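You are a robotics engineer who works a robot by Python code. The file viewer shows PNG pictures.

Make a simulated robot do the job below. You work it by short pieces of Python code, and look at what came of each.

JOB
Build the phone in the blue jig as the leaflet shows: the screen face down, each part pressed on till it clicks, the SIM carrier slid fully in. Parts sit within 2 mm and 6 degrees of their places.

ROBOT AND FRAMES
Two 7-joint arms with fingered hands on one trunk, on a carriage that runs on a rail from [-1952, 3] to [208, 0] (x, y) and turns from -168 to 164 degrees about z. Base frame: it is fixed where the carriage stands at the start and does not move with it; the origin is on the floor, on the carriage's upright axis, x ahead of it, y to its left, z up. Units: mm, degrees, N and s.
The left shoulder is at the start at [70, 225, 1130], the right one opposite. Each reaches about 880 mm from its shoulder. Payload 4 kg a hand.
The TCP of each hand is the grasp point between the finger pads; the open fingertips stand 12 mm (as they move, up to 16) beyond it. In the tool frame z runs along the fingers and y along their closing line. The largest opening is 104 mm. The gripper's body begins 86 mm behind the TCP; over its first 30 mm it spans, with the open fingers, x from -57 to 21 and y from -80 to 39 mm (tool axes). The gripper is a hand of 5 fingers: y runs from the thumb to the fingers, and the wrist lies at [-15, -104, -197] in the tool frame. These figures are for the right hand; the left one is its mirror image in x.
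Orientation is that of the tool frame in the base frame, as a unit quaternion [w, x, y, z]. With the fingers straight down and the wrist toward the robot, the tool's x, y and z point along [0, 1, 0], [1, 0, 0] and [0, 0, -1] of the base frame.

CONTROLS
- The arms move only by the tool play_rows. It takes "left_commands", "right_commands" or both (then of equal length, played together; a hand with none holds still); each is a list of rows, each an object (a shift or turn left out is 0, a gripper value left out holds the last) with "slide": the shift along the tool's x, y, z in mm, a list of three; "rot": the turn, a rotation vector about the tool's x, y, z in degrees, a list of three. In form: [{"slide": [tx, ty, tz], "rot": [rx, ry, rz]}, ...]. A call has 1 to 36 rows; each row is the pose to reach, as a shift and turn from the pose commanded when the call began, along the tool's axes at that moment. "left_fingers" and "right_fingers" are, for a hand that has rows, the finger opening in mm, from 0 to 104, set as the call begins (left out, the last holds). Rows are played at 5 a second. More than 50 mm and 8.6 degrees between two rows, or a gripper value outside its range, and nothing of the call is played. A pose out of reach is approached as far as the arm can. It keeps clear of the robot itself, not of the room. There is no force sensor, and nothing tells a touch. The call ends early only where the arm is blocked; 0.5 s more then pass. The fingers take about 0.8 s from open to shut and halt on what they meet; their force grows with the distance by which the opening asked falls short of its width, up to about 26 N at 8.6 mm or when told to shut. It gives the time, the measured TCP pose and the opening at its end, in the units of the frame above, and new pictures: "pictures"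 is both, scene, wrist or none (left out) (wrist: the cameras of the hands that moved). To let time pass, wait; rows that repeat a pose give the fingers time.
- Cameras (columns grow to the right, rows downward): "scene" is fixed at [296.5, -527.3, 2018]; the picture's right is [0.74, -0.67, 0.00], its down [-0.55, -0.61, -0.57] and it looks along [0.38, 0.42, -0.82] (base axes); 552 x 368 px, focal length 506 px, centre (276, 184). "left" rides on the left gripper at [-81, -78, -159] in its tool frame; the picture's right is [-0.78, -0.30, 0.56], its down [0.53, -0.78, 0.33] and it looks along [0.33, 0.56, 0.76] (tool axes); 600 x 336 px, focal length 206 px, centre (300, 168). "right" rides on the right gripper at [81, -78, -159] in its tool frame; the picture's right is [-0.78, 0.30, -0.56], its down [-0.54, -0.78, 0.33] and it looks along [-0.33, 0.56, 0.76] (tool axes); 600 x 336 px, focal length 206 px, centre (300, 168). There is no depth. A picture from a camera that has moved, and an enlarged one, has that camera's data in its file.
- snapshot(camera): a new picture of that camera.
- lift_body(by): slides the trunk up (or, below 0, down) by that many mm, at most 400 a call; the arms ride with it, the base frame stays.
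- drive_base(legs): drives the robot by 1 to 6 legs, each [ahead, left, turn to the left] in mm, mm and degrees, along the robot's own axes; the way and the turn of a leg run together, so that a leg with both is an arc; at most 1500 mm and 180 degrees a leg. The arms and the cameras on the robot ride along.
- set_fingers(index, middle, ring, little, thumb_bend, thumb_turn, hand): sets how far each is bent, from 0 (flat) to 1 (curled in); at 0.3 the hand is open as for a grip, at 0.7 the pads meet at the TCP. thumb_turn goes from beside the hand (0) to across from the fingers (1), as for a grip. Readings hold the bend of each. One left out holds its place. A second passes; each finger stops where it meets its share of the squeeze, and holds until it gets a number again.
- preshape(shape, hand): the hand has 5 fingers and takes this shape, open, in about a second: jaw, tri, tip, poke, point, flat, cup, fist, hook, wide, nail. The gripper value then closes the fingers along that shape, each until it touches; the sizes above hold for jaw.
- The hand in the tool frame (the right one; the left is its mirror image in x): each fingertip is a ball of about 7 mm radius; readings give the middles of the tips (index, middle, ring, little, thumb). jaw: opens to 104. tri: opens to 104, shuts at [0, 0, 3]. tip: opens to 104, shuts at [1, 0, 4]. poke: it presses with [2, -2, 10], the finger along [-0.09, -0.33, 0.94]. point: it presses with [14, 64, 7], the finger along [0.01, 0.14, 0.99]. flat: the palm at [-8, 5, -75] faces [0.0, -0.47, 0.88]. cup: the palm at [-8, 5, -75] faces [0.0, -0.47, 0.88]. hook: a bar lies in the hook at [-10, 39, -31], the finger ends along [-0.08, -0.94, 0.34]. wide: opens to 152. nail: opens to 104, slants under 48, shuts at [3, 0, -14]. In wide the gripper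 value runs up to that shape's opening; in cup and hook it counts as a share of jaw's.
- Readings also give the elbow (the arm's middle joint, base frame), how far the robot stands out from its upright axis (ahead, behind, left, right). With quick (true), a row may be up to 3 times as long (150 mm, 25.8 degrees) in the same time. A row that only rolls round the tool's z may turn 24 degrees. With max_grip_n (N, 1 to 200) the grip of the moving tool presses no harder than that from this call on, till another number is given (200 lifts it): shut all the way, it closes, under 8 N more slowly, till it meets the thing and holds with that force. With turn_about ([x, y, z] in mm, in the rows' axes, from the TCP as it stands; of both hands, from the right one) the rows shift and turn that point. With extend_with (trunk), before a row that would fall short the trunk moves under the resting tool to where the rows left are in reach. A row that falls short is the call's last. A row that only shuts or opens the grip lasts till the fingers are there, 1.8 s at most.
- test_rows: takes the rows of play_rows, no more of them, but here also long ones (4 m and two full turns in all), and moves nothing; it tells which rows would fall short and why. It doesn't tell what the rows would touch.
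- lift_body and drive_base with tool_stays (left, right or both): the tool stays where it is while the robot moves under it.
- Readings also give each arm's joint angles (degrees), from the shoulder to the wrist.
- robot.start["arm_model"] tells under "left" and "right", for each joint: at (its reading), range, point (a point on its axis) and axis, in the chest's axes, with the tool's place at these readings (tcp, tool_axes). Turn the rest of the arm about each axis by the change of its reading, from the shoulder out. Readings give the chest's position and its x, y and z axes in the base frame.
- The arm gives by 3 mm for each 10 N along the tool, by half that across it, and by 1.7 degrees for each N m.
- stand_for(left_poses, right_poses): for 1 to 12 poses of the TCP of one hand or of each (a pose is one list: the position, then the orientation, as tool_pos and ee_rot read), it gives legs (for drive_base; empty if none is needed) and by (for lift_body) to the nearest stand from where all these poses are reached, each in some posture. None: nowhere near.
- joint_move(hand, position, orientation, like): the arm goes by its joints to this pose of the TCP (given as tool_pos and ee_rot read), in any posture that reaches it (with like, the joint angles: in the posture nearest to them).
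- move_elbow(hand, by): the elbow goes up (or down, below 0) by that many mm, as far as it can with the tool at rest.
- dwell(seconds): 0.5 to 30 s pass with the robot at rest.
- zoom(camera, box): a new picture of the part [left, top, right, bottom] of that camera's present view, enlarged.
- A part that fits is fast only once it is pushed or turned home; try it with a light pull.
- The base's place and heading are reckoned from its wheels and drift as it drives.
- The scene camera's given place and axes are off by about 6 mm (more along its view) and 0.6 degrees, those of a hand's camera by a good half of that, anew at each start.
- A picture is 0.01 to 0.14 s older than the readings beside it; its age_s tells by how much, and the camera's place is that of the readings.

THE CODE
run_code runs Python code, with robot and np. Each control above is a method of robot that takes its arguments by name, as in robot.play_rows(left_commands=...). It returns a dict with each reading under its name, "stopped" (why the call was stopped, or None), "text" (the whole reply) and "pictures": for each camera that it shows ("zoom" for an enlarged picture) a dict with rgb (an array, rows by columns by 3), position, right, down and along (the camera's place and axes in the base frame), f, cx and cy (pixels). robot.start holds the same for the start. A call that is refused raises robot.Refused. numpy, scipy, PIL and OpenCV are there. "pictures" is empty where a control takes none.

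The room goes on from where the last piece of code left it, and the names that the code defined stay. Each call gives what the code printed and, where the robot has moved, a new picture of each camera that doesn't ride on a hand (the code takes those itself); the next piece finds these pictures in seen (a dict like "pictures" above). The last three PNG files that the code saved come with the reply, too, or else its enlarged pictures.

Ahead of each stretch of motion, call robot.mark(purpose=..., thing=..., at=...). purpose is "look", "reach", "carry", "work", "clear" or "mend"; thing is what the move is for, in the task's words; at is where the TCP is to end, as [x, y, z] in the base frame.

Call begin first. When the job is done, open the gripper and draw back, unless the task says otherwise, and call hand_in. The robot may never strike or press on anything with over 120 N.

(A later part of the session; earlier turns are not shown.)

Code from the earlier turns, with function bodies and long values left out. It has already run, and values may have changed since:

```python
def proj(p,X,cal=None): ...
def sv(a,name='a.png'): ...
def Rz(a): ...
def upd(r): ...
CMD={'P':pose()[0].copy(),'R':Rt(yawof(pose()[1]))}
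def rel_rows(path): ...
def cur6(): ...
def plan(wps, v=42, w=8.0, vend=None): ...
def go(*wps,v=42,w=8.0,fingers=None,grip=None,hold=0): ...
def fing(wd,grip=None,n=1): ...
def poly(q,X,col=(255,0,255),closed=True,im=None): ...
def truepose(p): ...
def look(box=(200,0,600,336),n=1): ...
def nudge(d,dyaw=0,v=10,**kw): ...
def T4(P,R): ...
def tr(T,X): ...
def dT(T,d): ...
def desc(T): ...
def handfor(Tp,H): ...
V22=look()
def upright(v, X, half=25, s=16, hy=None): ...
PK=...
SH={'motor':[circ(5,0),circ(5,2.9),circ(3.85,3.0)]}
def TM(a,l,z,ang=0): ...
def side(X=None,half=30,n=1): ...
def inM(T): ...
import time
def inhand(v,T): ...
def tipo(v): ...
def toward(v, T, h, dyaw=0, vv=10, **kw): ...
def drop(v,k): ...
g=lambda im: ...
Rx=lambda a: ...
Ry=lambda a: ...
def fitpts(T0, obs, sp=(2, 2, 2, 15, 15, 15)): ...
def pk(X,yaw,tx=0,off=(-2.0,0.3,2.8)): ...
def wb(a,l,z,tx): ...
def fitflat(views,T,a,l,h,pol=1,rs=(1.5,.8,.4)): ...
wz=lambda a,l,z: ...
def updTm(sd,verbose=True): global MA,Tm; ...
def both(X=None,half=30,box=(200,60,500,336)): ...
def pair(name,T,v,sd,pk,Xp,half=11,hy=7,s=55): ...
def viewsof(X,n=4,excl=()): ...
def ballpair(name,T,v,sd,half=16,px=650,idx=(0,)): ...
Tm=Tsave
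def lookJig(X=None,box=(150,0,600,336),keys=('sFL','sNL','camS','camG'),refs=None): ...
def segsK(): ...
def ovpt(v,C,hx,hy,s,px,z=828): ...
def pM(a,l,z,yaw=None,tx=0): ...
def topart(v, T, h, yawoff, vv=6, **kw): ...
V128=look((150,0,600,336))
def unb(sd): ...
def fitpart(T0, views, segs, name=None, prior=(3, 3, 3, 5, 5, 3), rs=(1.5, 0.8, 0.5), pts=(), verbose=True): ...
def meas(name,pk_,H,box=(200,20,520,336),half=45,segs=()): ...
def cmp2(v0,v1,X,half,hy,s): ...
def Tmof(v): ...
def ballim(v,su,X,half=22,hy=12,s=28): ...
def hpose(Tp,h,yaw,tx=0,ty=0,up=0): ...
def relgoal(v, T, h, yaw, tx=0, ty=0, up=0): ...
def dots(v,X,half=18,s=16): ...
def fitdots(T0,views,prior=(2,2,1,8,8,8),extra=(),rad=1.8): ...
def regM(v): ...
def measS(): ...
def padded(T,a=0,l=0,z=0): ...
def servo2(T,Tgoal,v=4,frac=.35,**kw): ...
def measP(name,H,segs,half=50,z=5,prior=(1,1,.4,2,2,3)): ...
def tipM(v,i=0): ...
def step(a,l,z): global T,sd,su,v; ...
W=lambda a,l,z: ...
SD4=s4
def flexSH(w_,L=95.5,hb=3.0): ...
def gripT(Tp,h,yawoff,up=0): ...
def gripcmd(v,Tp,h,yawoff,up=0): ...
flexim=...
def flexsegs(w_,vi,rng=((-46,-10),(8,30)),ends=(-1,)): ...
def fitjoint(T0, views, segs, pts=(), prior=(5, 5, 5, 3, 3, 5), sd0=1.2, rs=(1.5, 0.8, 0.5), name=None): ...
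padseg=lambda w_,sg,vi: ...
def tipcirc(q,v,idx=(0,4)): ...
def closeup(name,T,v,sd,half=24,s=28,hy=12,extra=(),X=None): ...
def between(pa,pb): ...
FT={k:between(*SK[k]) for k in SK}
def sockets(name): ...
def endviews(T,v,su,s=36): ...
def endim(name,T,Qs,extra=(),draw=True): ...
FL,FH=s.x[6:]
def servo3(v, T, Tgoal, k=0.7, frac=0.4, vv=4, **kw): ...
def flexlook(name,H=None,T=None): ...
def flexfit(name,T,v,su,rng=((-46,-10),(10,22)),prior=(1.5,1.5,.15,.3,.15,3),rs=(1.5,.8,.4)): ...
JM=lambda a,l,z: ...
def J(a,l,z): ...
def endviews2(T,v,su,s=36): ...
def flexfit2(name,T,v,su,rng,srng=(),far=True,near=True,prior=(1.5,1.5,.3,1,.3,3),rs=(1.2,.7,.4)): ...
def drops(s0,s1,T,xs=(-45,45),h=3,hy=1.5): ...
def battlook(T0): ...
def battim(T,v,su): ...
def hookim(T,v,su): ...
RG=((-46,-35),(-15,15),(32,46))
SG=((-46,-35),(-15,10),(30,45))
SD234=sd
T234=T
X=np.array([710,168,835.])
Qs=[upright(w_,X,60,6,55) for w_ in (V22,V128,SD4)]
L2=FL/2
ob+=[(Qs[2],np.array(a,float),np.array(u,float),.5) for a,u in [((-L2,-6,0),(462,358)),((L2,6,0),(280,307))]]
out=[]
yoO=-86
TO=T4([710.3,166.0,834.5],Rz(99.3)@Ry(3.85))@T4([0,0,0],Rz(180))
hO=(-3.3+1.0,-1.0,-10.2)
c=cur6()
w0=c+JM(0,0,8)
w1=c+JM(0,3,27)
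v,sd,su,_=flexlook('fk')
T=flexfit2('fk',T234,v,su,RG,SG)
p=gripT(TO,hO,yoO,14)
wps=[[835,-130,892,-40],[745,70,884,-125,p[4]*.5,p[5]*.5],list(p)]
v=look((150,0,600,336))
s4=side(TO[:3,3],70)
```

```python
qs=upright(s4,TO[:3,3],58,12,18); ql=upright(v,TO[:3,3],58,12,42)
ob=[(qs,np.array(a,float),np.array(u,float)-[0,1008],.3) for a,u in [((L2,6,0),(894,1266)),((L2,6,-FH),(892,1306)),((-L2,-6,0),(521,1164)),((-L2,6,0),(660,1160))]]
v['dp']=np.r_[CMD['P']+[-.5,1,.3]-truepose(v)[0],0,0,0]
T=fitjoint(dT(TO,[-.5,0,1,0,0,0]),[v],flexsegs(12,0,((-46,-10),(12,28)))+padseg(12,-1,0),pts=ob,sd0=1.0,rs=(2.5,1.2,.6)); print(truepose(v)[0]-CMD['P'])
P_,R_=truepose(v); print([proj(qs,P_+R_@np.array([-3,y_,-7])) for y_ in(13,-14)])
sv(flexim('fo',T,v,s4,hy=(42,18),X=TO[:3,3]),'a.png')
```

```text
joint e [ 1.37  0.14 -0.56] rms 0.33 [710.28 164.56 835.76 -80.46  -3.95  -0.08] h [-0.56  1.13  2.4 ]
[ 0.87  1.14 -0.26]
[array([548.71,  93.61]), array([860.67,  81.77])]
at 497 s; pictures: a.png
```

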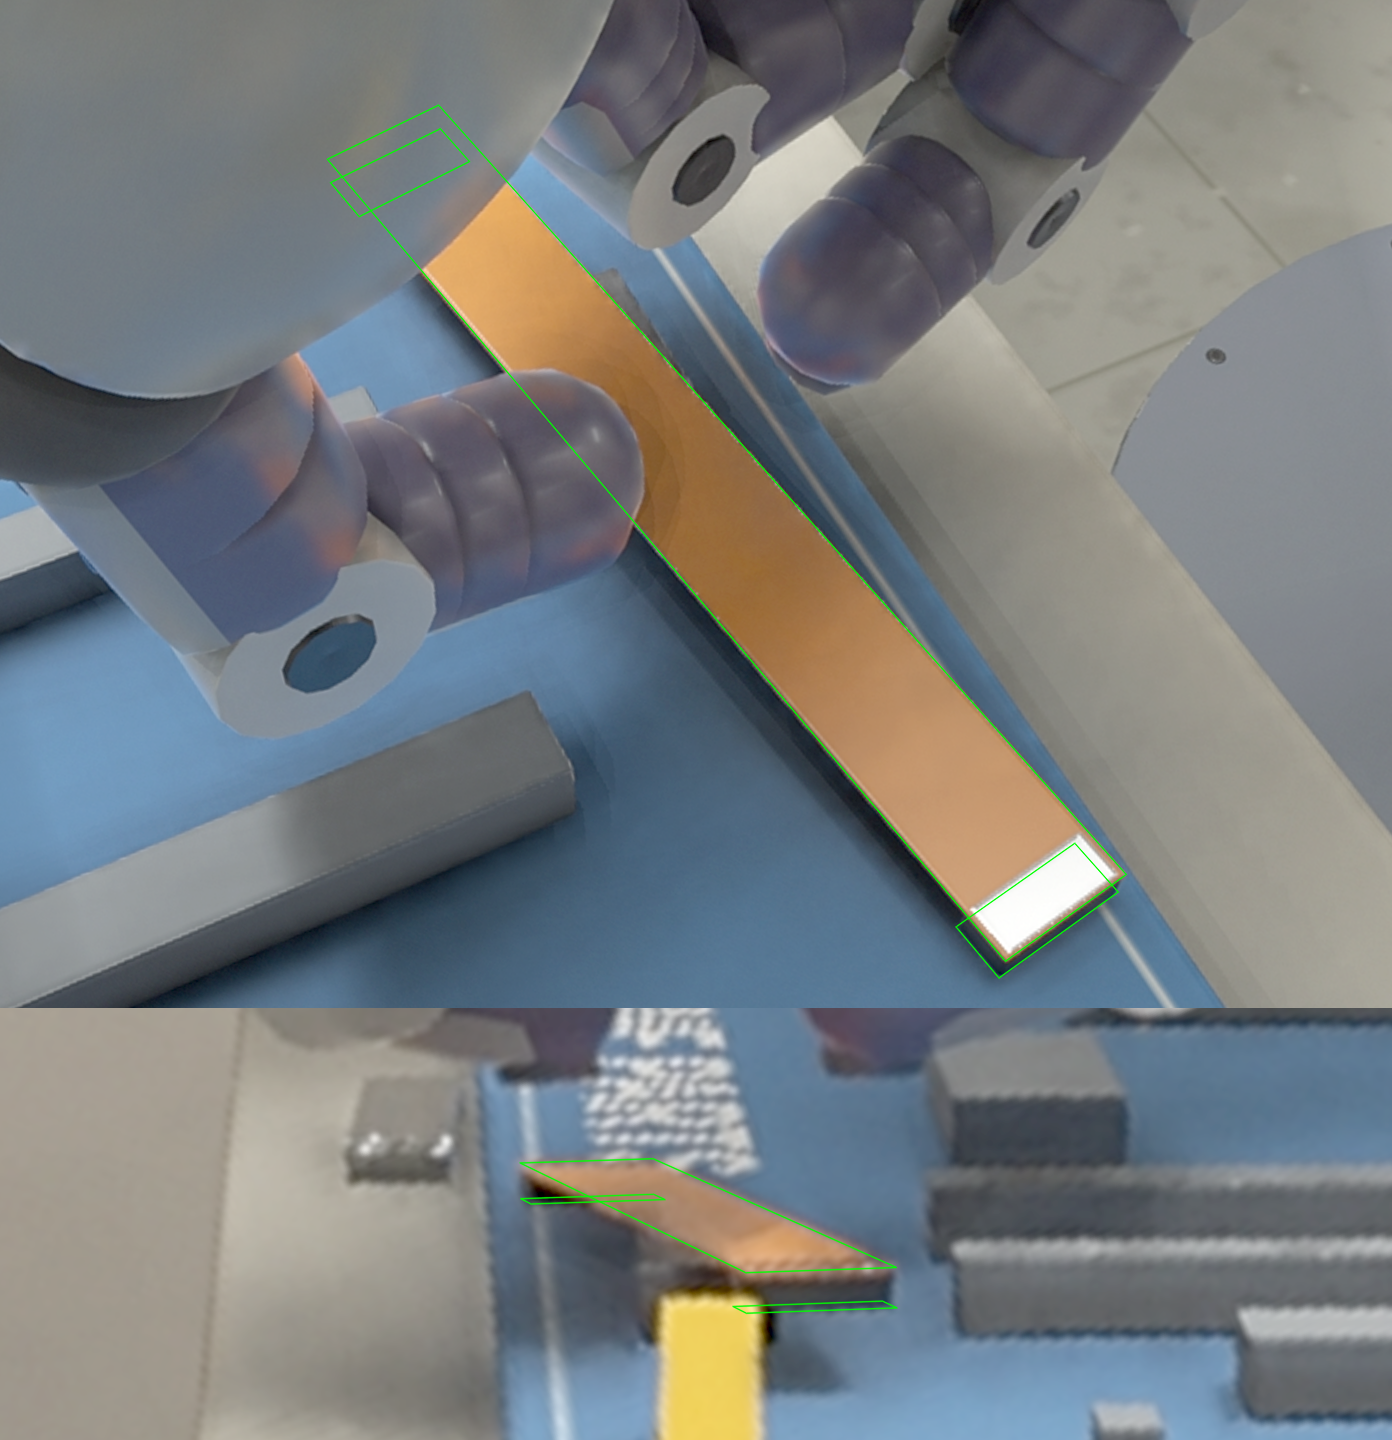

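```python
v['dp'][:3]+=np.array([0.4,0.6,1.6])
T=fitjoint(T,[v],flexsegs(12,0,((-46,-10),(12,28)))+padseg(12,-1,0),pts=ob,sd0=.3,rs=(2,1.2,.6)); print(truepose(v)[0]-CMD['P'])
P_,R_=truepose(v); print([proj(qs,P_+R_@np.array([-3,y_,-7])) for y_ in(13,-1.1,-14)])
TO=T; obO=ob; hO=(-2.6,-1.1,-10.0)
go(list(gripcmd(v,TO,hO,yoO,5)),list(gripcmd(v,TO,hO,yoO,0.0)),v=5)
off=truepose(v)[0]-np.array(P_)*0; offO=P_-p[:3]
time.sleep(1); v=look((150,0,600,336)); V237=v; s4=side(TO[:3,3],70); print(v['w'],v['tips'][[0,4]])
v['dp']=np.r_[CMD['P']+offO-truepose(v)[0],0,0,0]
T=fitjoint(TO,[v],flexsegs(12,0,((-46,-10),(12,24)))+padseg(12,-1,0),sd0=.8,prior=(.1,.1,.1,.1,.1,.3)); print(truepose(v)[0]-CMD['P'])
sv(closeup('fo',T,v,s4),'a.png')
```

```text
joint e [ 0.15 -0.   -0.09] rms 0.33 [710.29 164.57 835.83 -80.43  -4.02  -1.24] h [-0.21  1.79  3.87]
[1.42 1.74 1.25]
[array([555.15,  74.49]), array([718.72,  68.38]), array([866.9 ,  62.85])]
t 498.1 at [708.9 160.4 824.1] err [ 0.59  1.07 -0.72] rot err [ 0.03 -0.07 -0.11] w 15.2
side reg 7 [-0.76 -0.25 -0.1  -0.06  0.1  -0.11]
15.2 [[ -2.9  14.3 -14.6]
 [ -3.6 -16.5 -15.4]]
joint e [ 0.29 -0.55 -0.61] rms 0.34 [710.29 164.58 835.84 -80.27  -4.01  -1.25] h [ -3.17  -0.93 -10.66]
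[1.71 1.19 0.64]
at 498 s; pictures: scene, a.png
```

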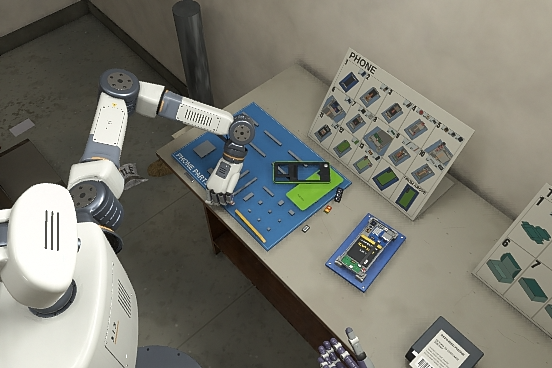

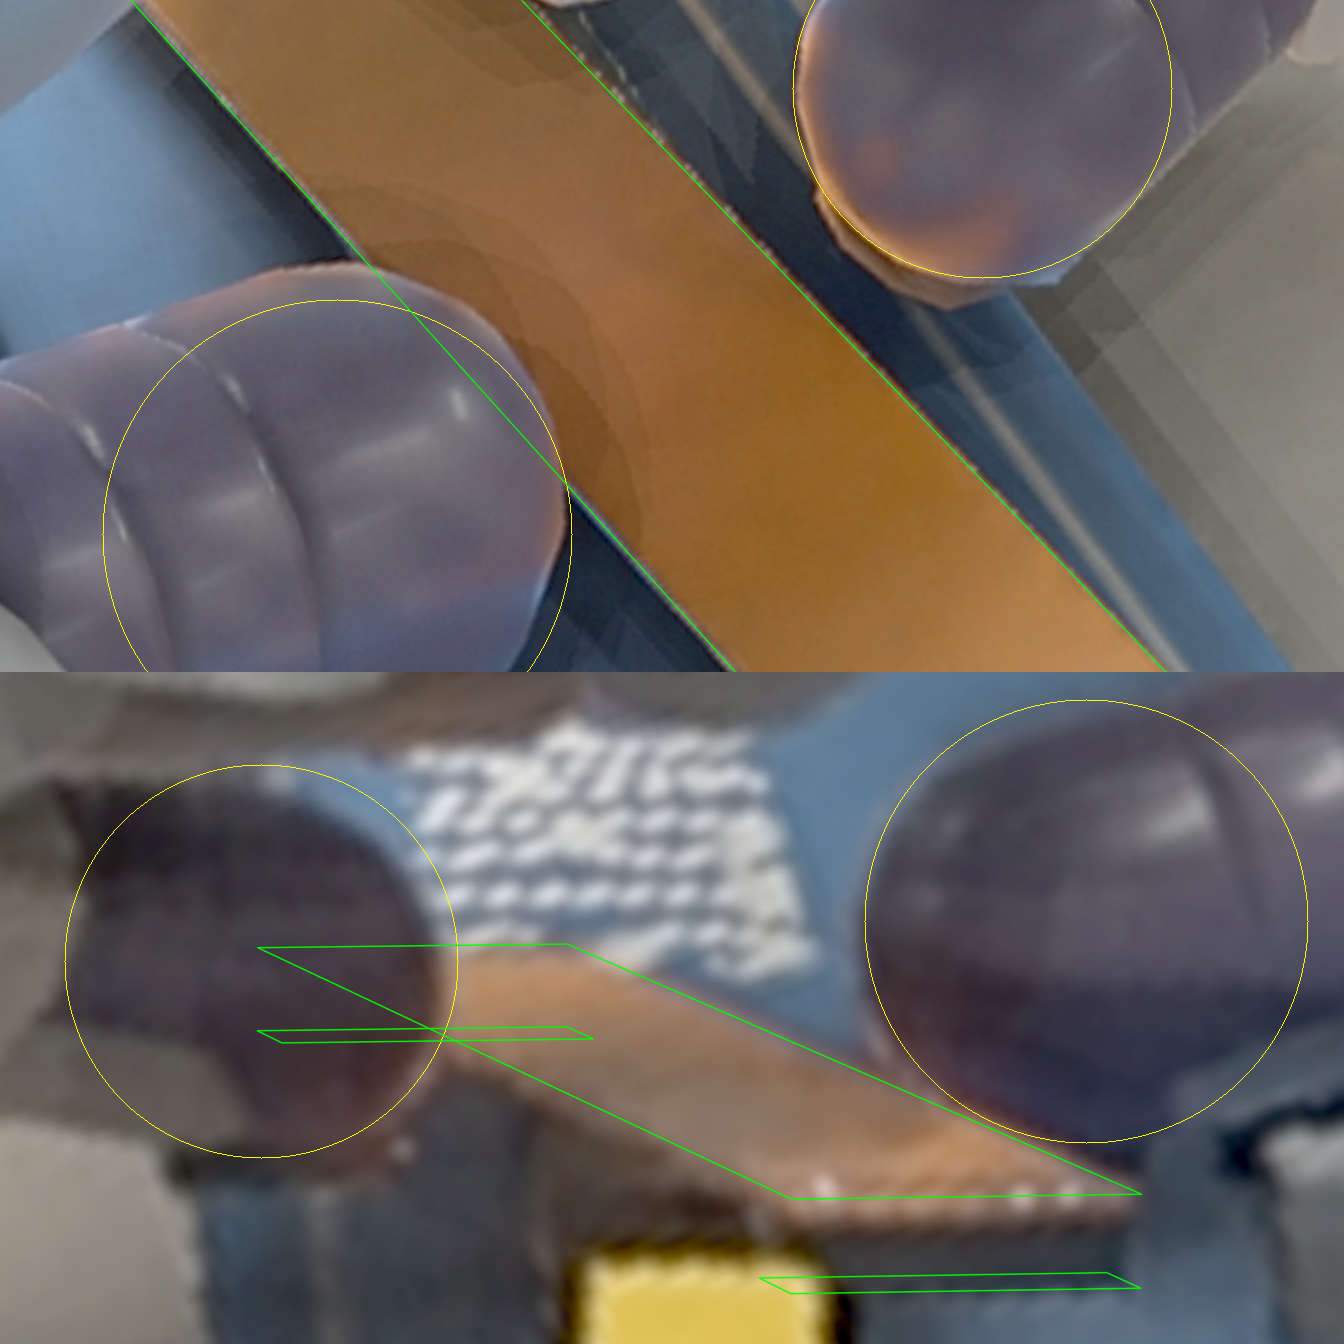

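```python
TO=T; offO=truepose(v)[0]-CMD['P']
nudge(np.array([0,0,0.3]),v=3,fingers=0,grip=7.5,hold=3)
time.sleep(1); v=look((150,0,600,336)); V238=v; s4=side(TO[:3,3],70); print(v['w'],v['tips'][[0,4]])
v['dp']=np.r_[CMD['P']+offO-truepose(v)[0],0,0,0]
T=fitjoint(TO,[v],flexsegs(12,0,((-46,-10),(12,24)))+padseg(12,-1,0),sd0=.05,prior=(2,2,.3,.5,.5,4),rs=(2.5,1.2,.6))
sv(closeup('fo',T,v,s4),'a.png'); sv(flexim('fo',T,v,s4,hy=(42,18)),'b.png')
```

```text
t 499.4 at [708.4 158.6 825.7] err [ 0.09 -0.73  0.58] rot err [ 0.12 -0.14 -0.11] w 6.9
side reg 7 [-1.13 -0.19  0.03 -0.07  0.08 -0.12]
6.9 [[ -4.6   8.8 -14. ]
 [ -2.8 -11.9 -15. ]]
joint e [-0. -0. -0.] rms 0.38 [710.48 165.19 835.92 -80.68  -4.08  -1.49] h [ -3.75  -1.28 -10.48]
at 499 s; pictures: scene, a.png, b.png
```

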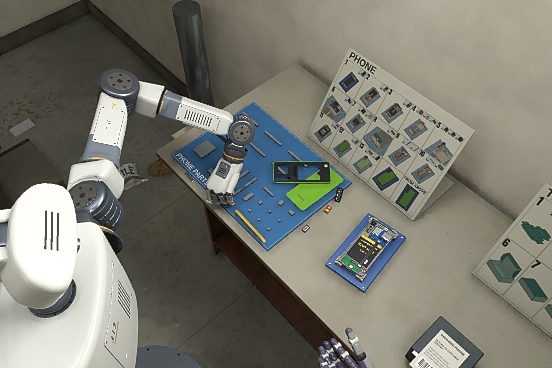

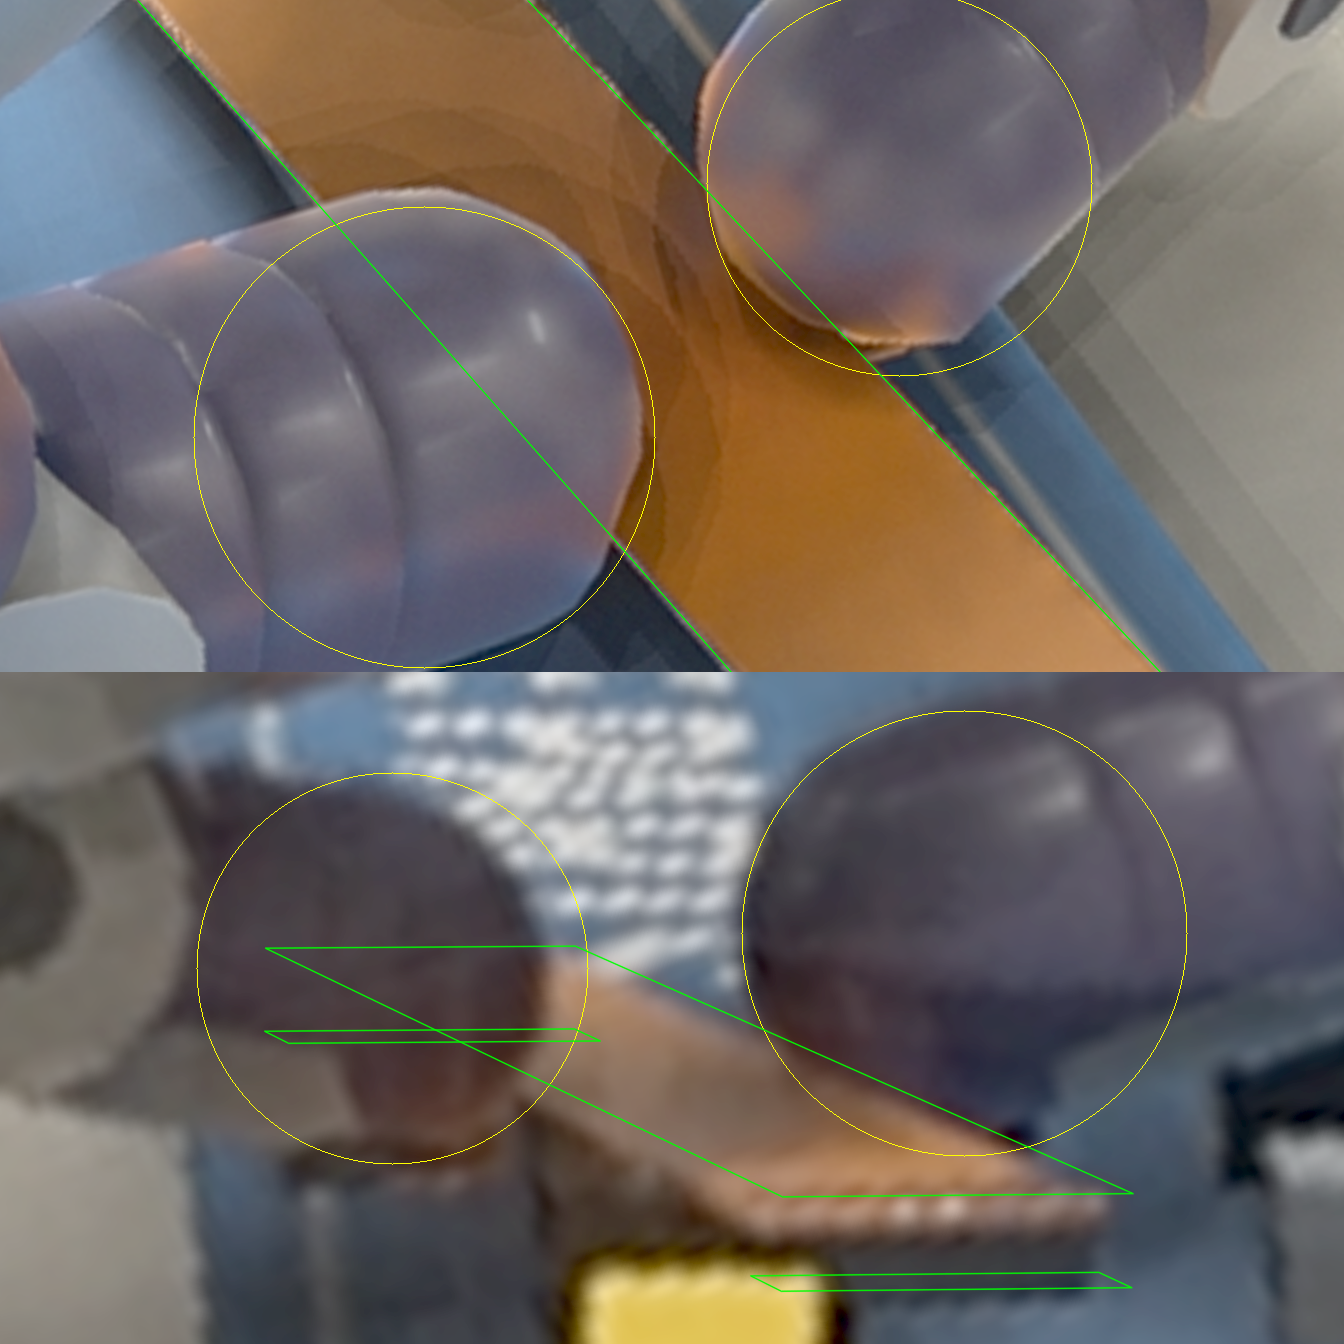

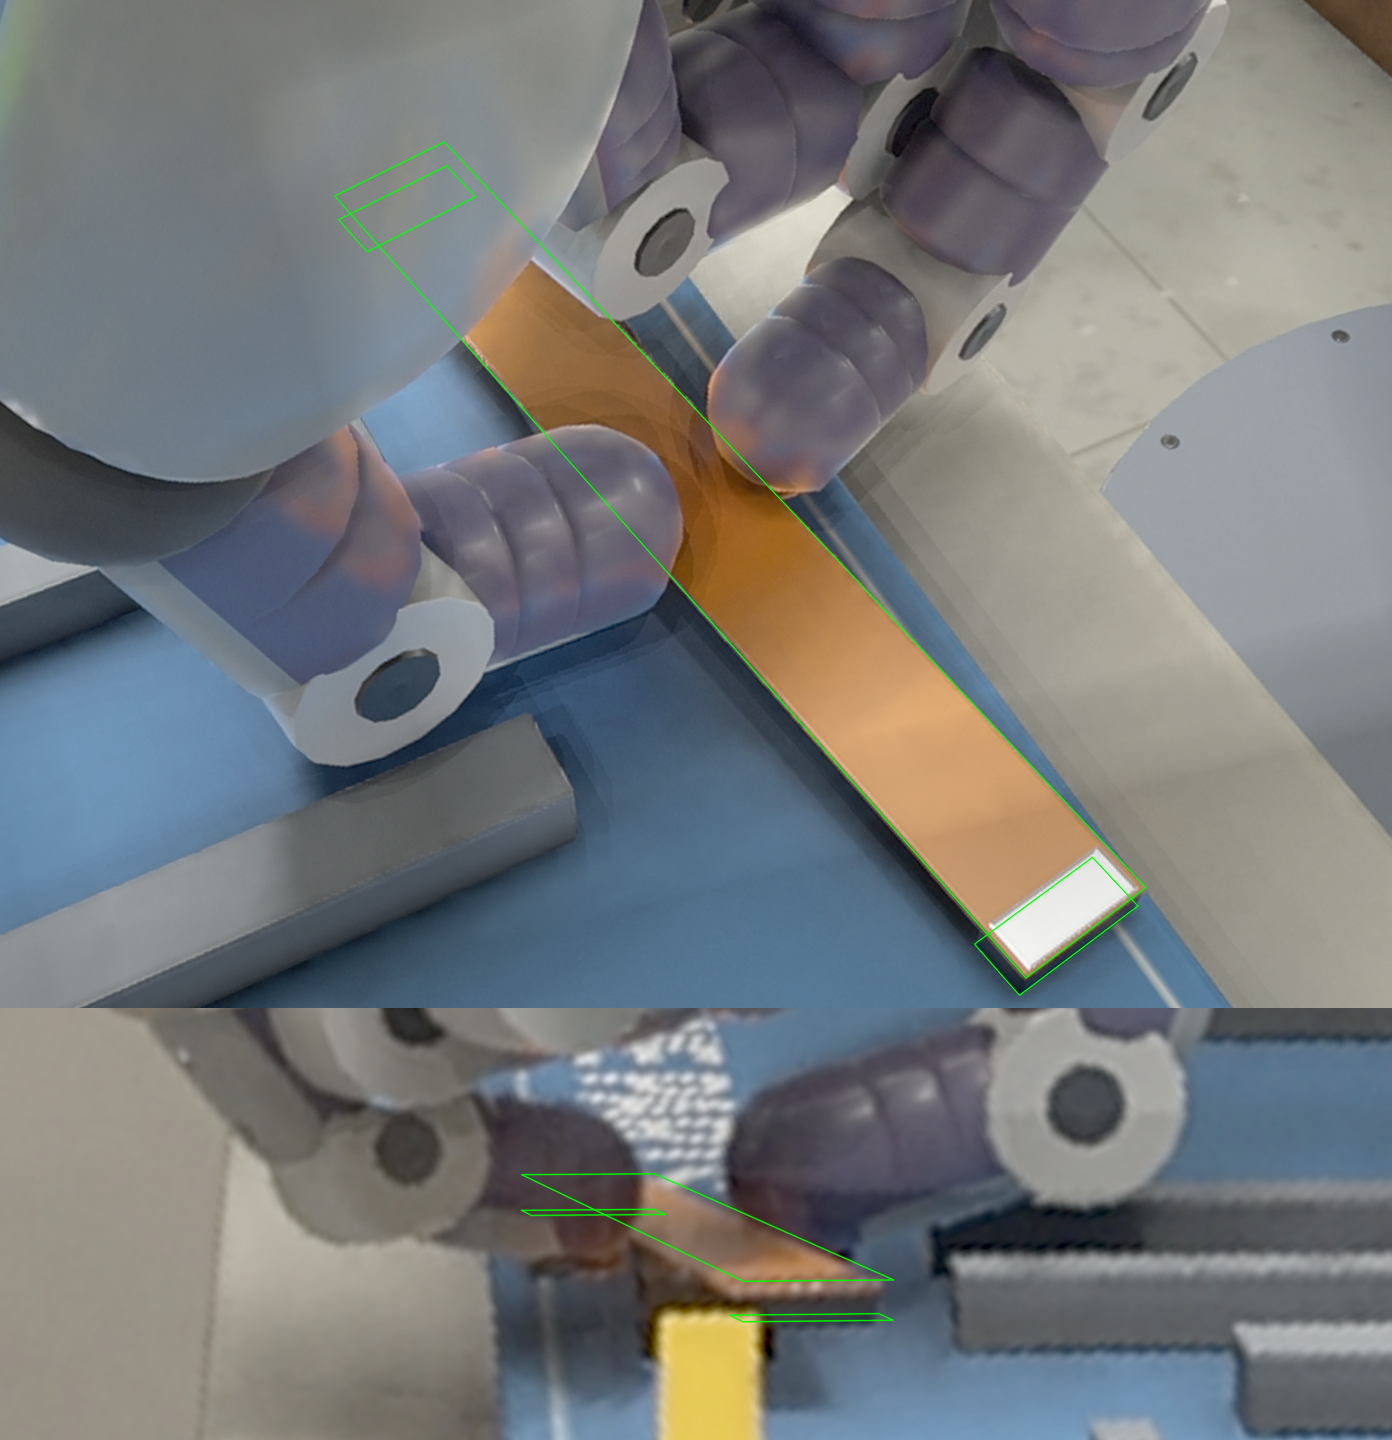

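```python
H0=inhand(v,T); H0[:3,3]=[-3.4,-1.5,-9.2]
robot.mark(purpose='carry',thing='orange flex cable',at=[float(x) for x in TM(*PK['fo'],0)[:3,3]])
nudge(np.array([0,0,17.]),v=5)
time.sleep(1); v=look((150,0,600,336)); V239=v; s4=side(TO[:3,3]+[0,0,10],70); print(v['w'],v['tips'][[0,4]])
v['dp']=np.r_[CMD['P']+offO-truepose(v)[0],0,0,0]
T=T4(*truepose(v))@H0
T=fitjoint(T,[v],flexsegs(12,0,((-46,-10),(12,24)))+padseg(12,-1,0),sd0=.05,prior=(2,2,.3,.5,.5,4),rs=(2.5,1.2,.6))
sv(flexim('fo',T,v,s4,hy=(42,18)),'b.png')
```

```text
t 500.7 at [707.8 161.3 841.2] err [-0.51  1.97 -0.92] rot err [ 0.03 -0.07 -0.11] w 3.7
side reg 7 [-0.97 -0.31  0.06 -0.05  0.08 -0.11]
3.7 [[ -4.1   7.9 -12.5]
 [ -2.5 -11.4 -15. ]]
joint e [-0. -0.  0.] rms 0.30 [711.21 165.18 851.61 -80.59  -4.11  -1.41] h [-3.65 -2.01 -9.18]
at 501 s; pictures: scene, b.png
```

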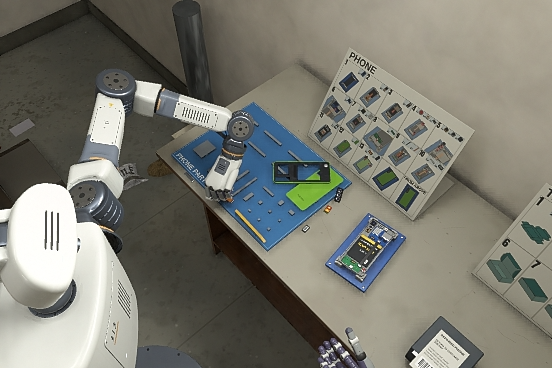

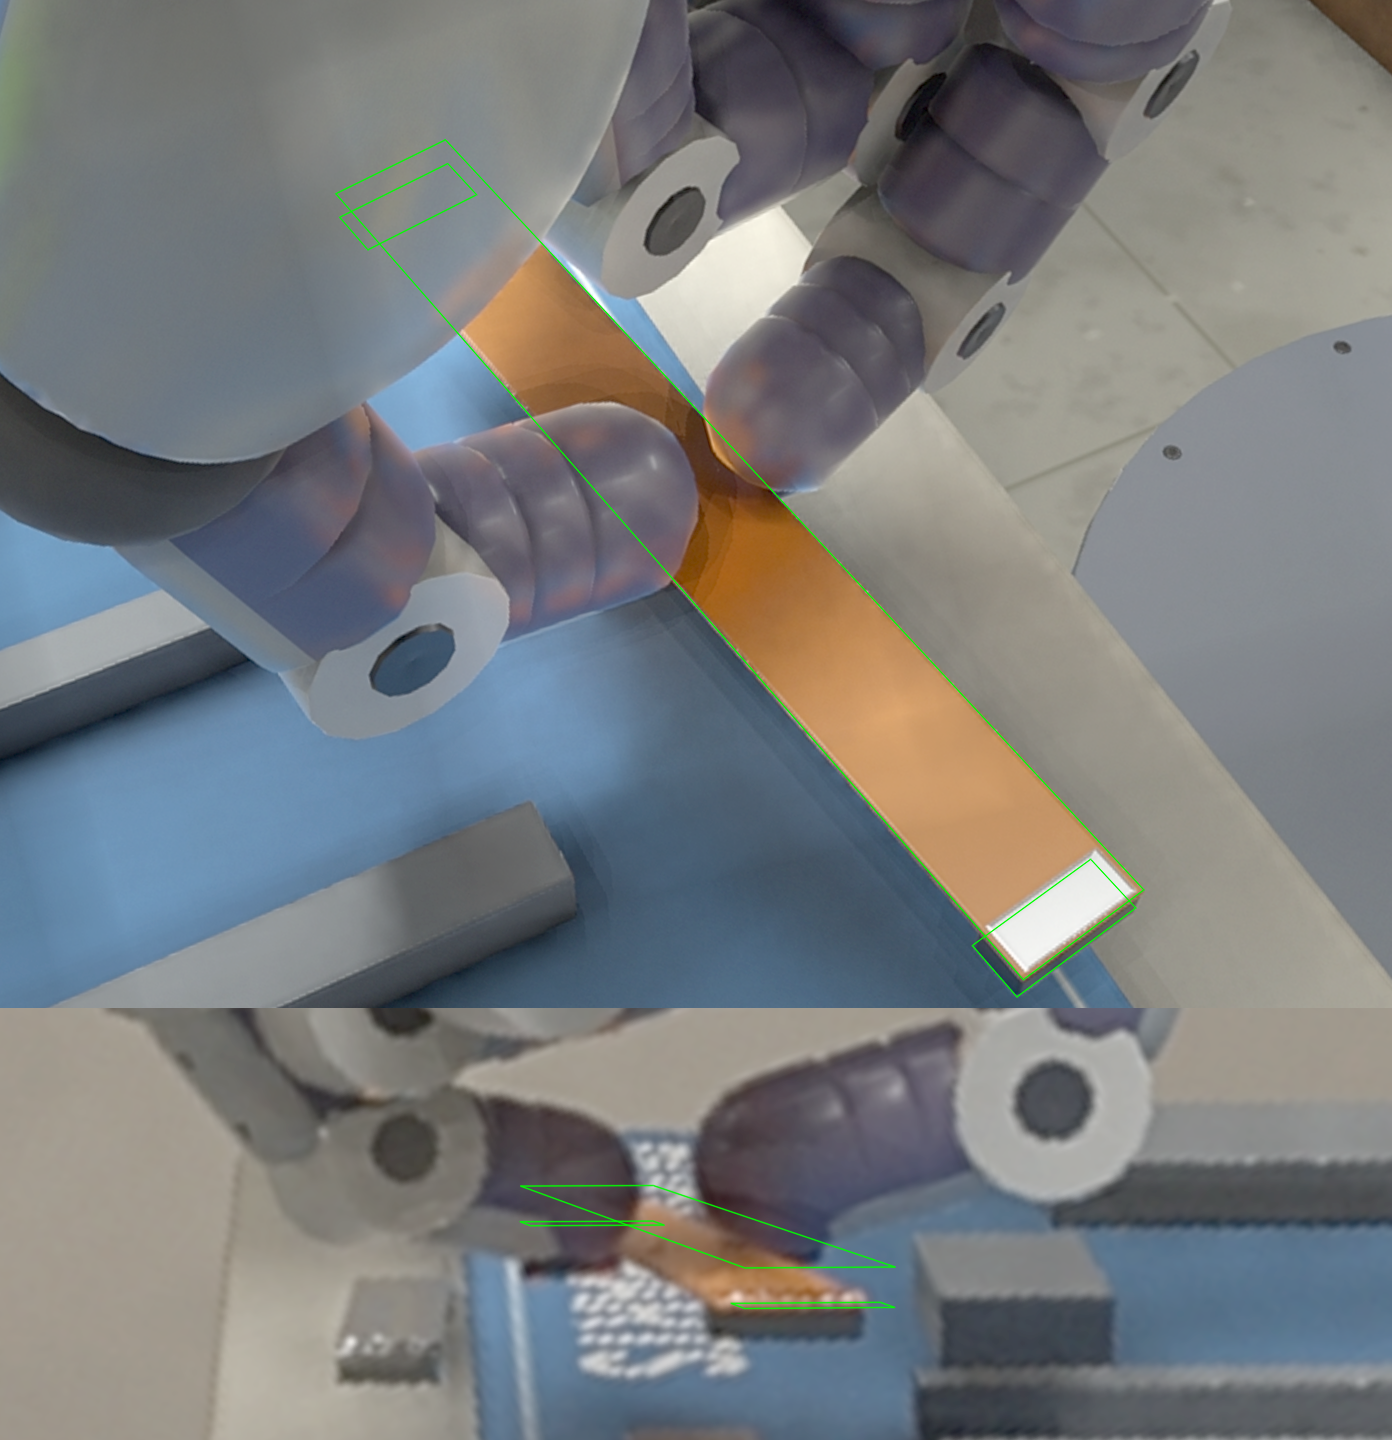

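```python
H=inhand(v,T); H[:3,3]=[-3.4,-1.7,-8.8]; H=H@T4([0,0,0],Rx(1.0)); print(desc(H))
goal=handfor(TM(*PK['fo'],13,FT['fo'][2]),H); goal[:3]-=[-0.6,0.9,0]; print(goal)
wps=[[745,10,860,-135,0,3],[835,-150,868,-88,goal[4],goal[5]],list(goal)]
t_=robot.test_rows(left_commands=rel_rows(plan(wps,24,6)))['text']; print(t_)
if t_.startswith('every'):
    go(*wps,v=24,w=6)
    v,sd,su,T=flexlook('fo',H); V240=v; SD240=sd; print(v['w'])
    print(inM(T))
    T=flexfit2('fo',T,v,su,((-46,-12),(12,24)),((-46,-22),),far=False,prior=(2,2,2,2,1,3),rs=(2.5,1.5,.8,.4))
    sv(endim('fo',T,endviews(T,v,su),extra=sockets('fo')),'a.png'); sv(flexim('fo',T,v,su,hy=(42,18),extra=sockets('fo')),'b.png')
```

```text
[  -3.4    -1.7    -8.8     4.05    0.1  -179.25]
[ 876.12 -226.11  853.61  -77.87   -0.78   -0.27]
every row is in reach
left fingertips at the last pose, as now bent (base frame): [[874.0, -234.0, 867.0], [884.0, -220.0, 908.0], [899.0, -214.0, 916.0], [910.0, -210.0, 921.0], [872.0, -215.0, 869.0]]
t 505.1 at [ 876.4 -224.4  851.8] err [ 0.28  1.71 -1.81] rot err [ 0.01 -0.07  0.27] w 3.7
side reg 7 [-0.66 -0.32 -0.19 -0.07  0.12 -0.11]
phone shift [0.29 0.71 0.02] n 7 rms 0.03
regM pts 17 inl 136 dp [ 0.24  0.3   0.5  -0.06  0.01 -0.24] true [ 876.64 -224.1   852.3 ] -cmd [ 0.52  2.01 -1.31]
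3.7
[-12.75   5.17  11.69  -0.34  -0.06  -0.07]
fo [-13.09   5.3   11.45  -0.61   0.33   0.35] end errors far [0.84 0.88] near [0.87 1.26] z 11.19 11.71
at 505 s; pictures: scene, a.png, b.png
```

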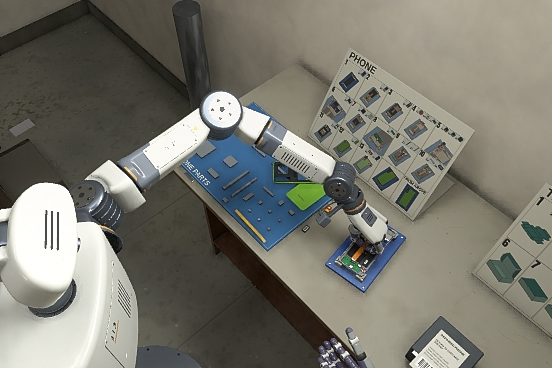

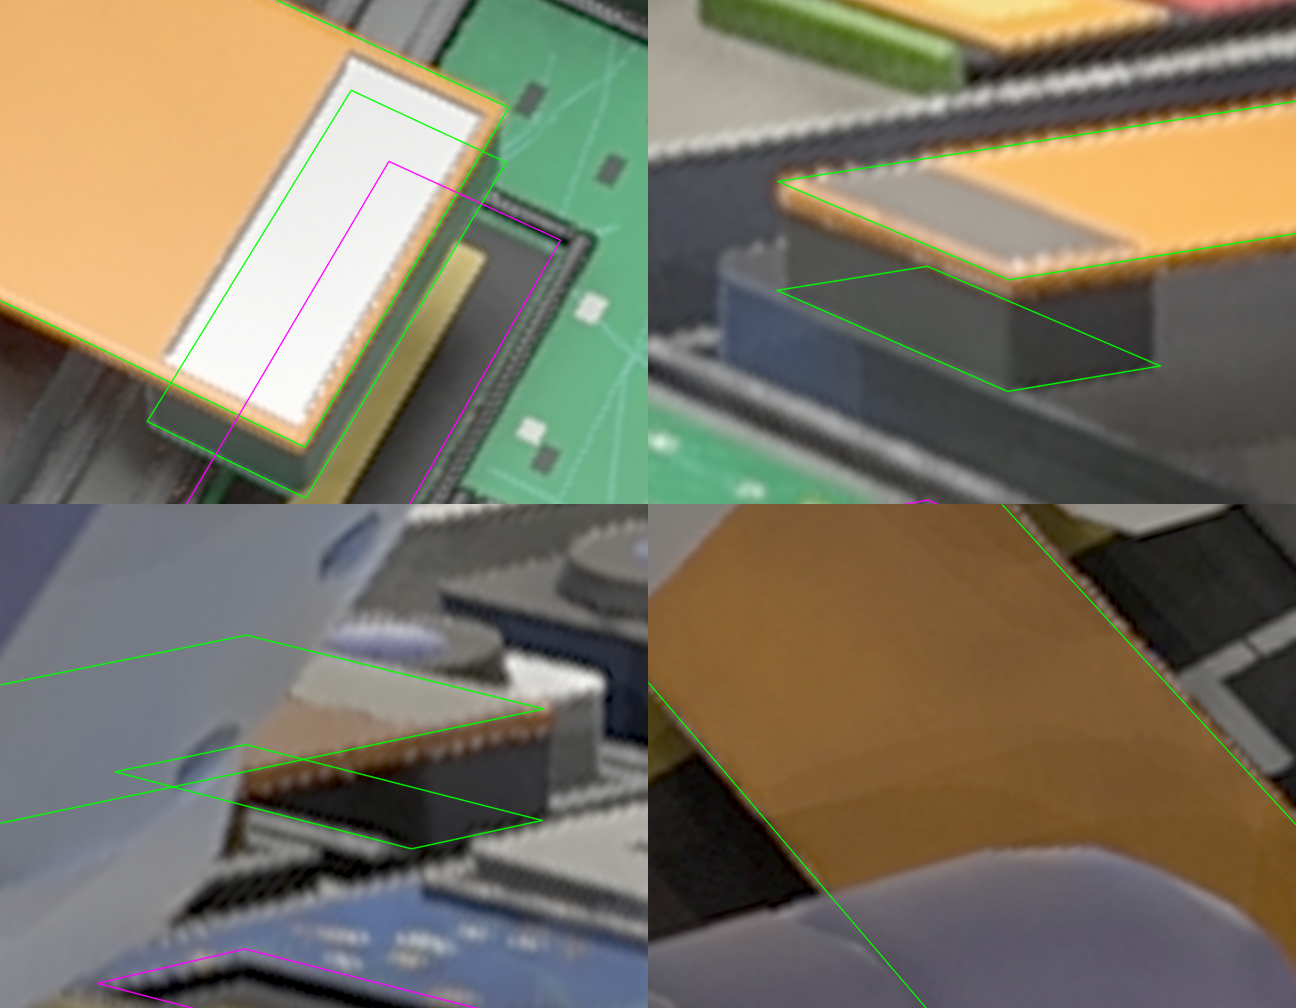

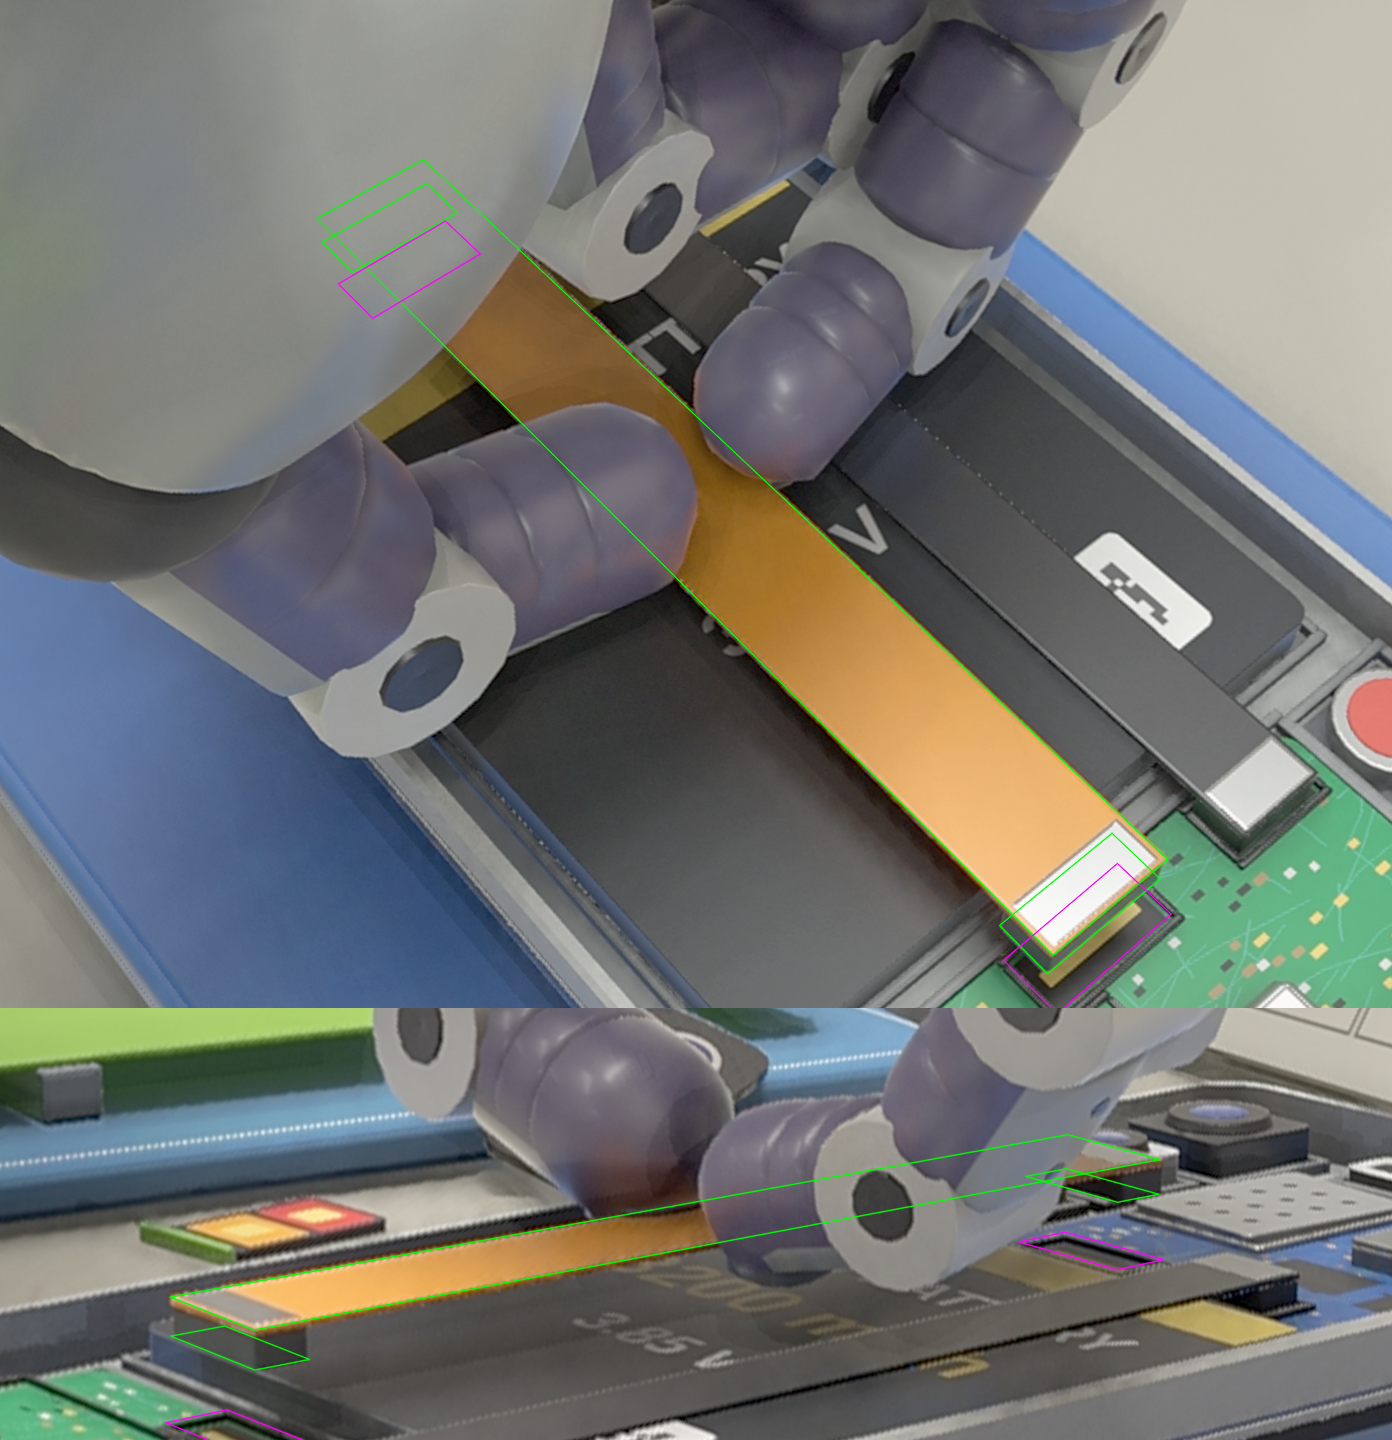

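```python
T=dT(T,[0,0,0,0,0,-0.15]); H=inhand(v,T)
servo3(v,T,TM(*PK['fo'],6.4,FT['fo'][2]),k=.85,vv=2.5,grip=3.5,hold=1)
v,sd,su,T=flexlook('fo',H); V241=v; SD241=sd; print(v['w'],inM(T))
RGO=((-46,-12),(12,24)); SGO=((-46,-22),)
T=flexfit2('fo',T,v,su,RGO,SGO,far=True,prior=(2,2,1,1,.5,3),rs=(1.5,.8,.4))
sv(endim('fo',T,endviews(T,v,su),extra=sockets('fo')),'a.png')
```

```text
t 506.5 at [ 877.1 -228.1  847.3] err [ 0.41 -1.35 -0.01] rot err [ 0.1   0.05 -0.  ] w 3.3
side reg 7 [-0.8  -0.35 -0.02 -0.05  0.11 -0.09]
phone shift [0.42 0.26 0.21] n 6 rms 0.03
regM pts 18 inl 142 dp [-0.71  2.27 -0.1  -0.13 -0.05 -0.08] true [ 876.39 -225.83  847.2 ] -cmd [-0.3   0.92 -0.11]
3.3 [-13.75   4.15   6.32  -0.68   0.07   0.04]
fo [-13.69   4.21   6.17  -1.44  -0.15  -1.67] end errors far [ 0.24 -0.86] near [0.28 0.83] z 6.29 6.06
at 507 s; pictures: scene, a.png
```

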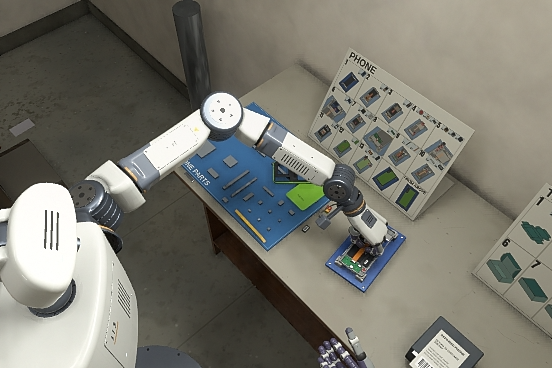

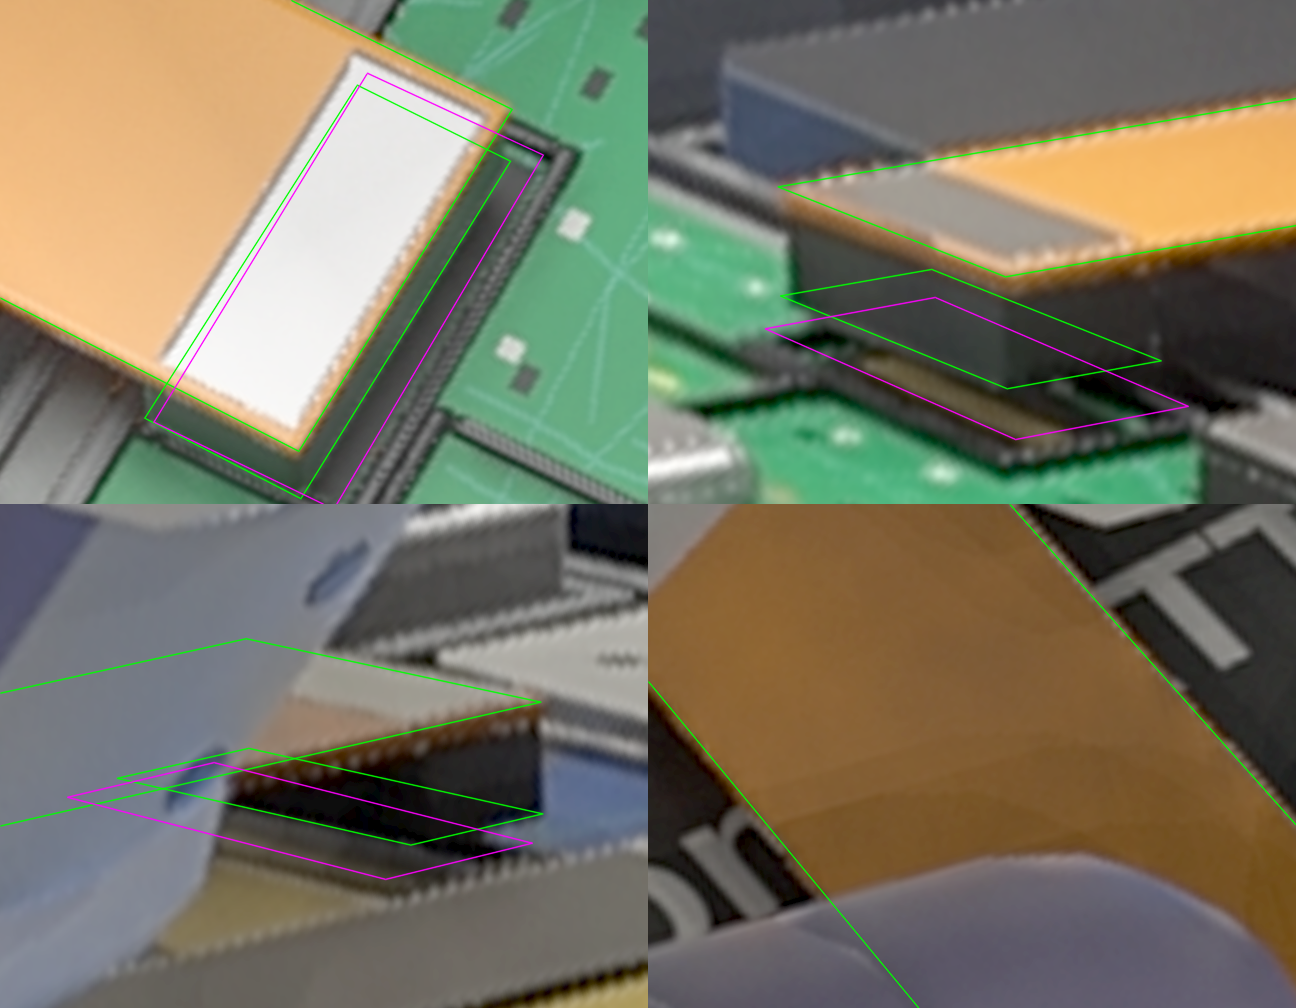

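```python
c=cur6(); w1=c+JM(-0.2,0.1,-0.5); w1[3]+=1.6
go(list(w1),v=1,w=.8,hold=1)
robot.mark(purpose='clear',thing='orange flex cable',at=list(CMD['P']))
fing(15,3.5,n=3)
v,sd,su,_=flexlook('fo'); V242=v; SD242=sd; print(v['w'])
T=flexfit2('fo',TM(-13.9,4.2,5.7,-0.4),v,su,RGO,SGO,far=False,prior=(2,2,.3,.5,.2,3),rs=(2.5,1.5,.8,.4))
T=flexfit2('fo',T,v,su,RGO,SGO,far=True,prior=(2,2,.3,.5,.2,3),rs=(.8,.4))
sv(endim('fo',T,endviews(T,v,su),extra=sockets('fo')),'a.png')
```

```text
t 507.7 at [ 877.1 -228.1  847.5] err [ 0.63 -1.41  0.69] rot err [ 0.11 -0.05  0.13] w 3.3
w 15.2 [[-3.1, 14.8, -14.2], [8.3, -3.6, -47.4], [25.3, -7.2, -54.6], [37.5, -7.9, -61.3], [-1.8, -16.7, -14.8]] [ 0.53 -1.31  0.49]
side reg 7 [-0.72 -0.37 -0.11 -0.05  0.11 -0.09]
phone shift [0.61 0.65 0.15] n 5 rms 0.01
regM pts 19 inl 151 dp [-0.62  2.18 -0.18 -0.06  0.   -0.06] true [ 876.38 -225.82  847.12] -cmd [-0.09  0.87  0.31]
15.2
fo [-14.23   4.47   5.76  -1.34  -0.18   0.62] end errors far [-0.3  -0.52] near [-0.25  1.01] z 5.9 5.62
fo [-14.22   4.49   5.8   -1.31  -0.24   0.78] end errors far [-0.29 -0.47] near [-0.25  1.  ] z 5.99 5.61
at 509 s; pictures: scene, a.png
```

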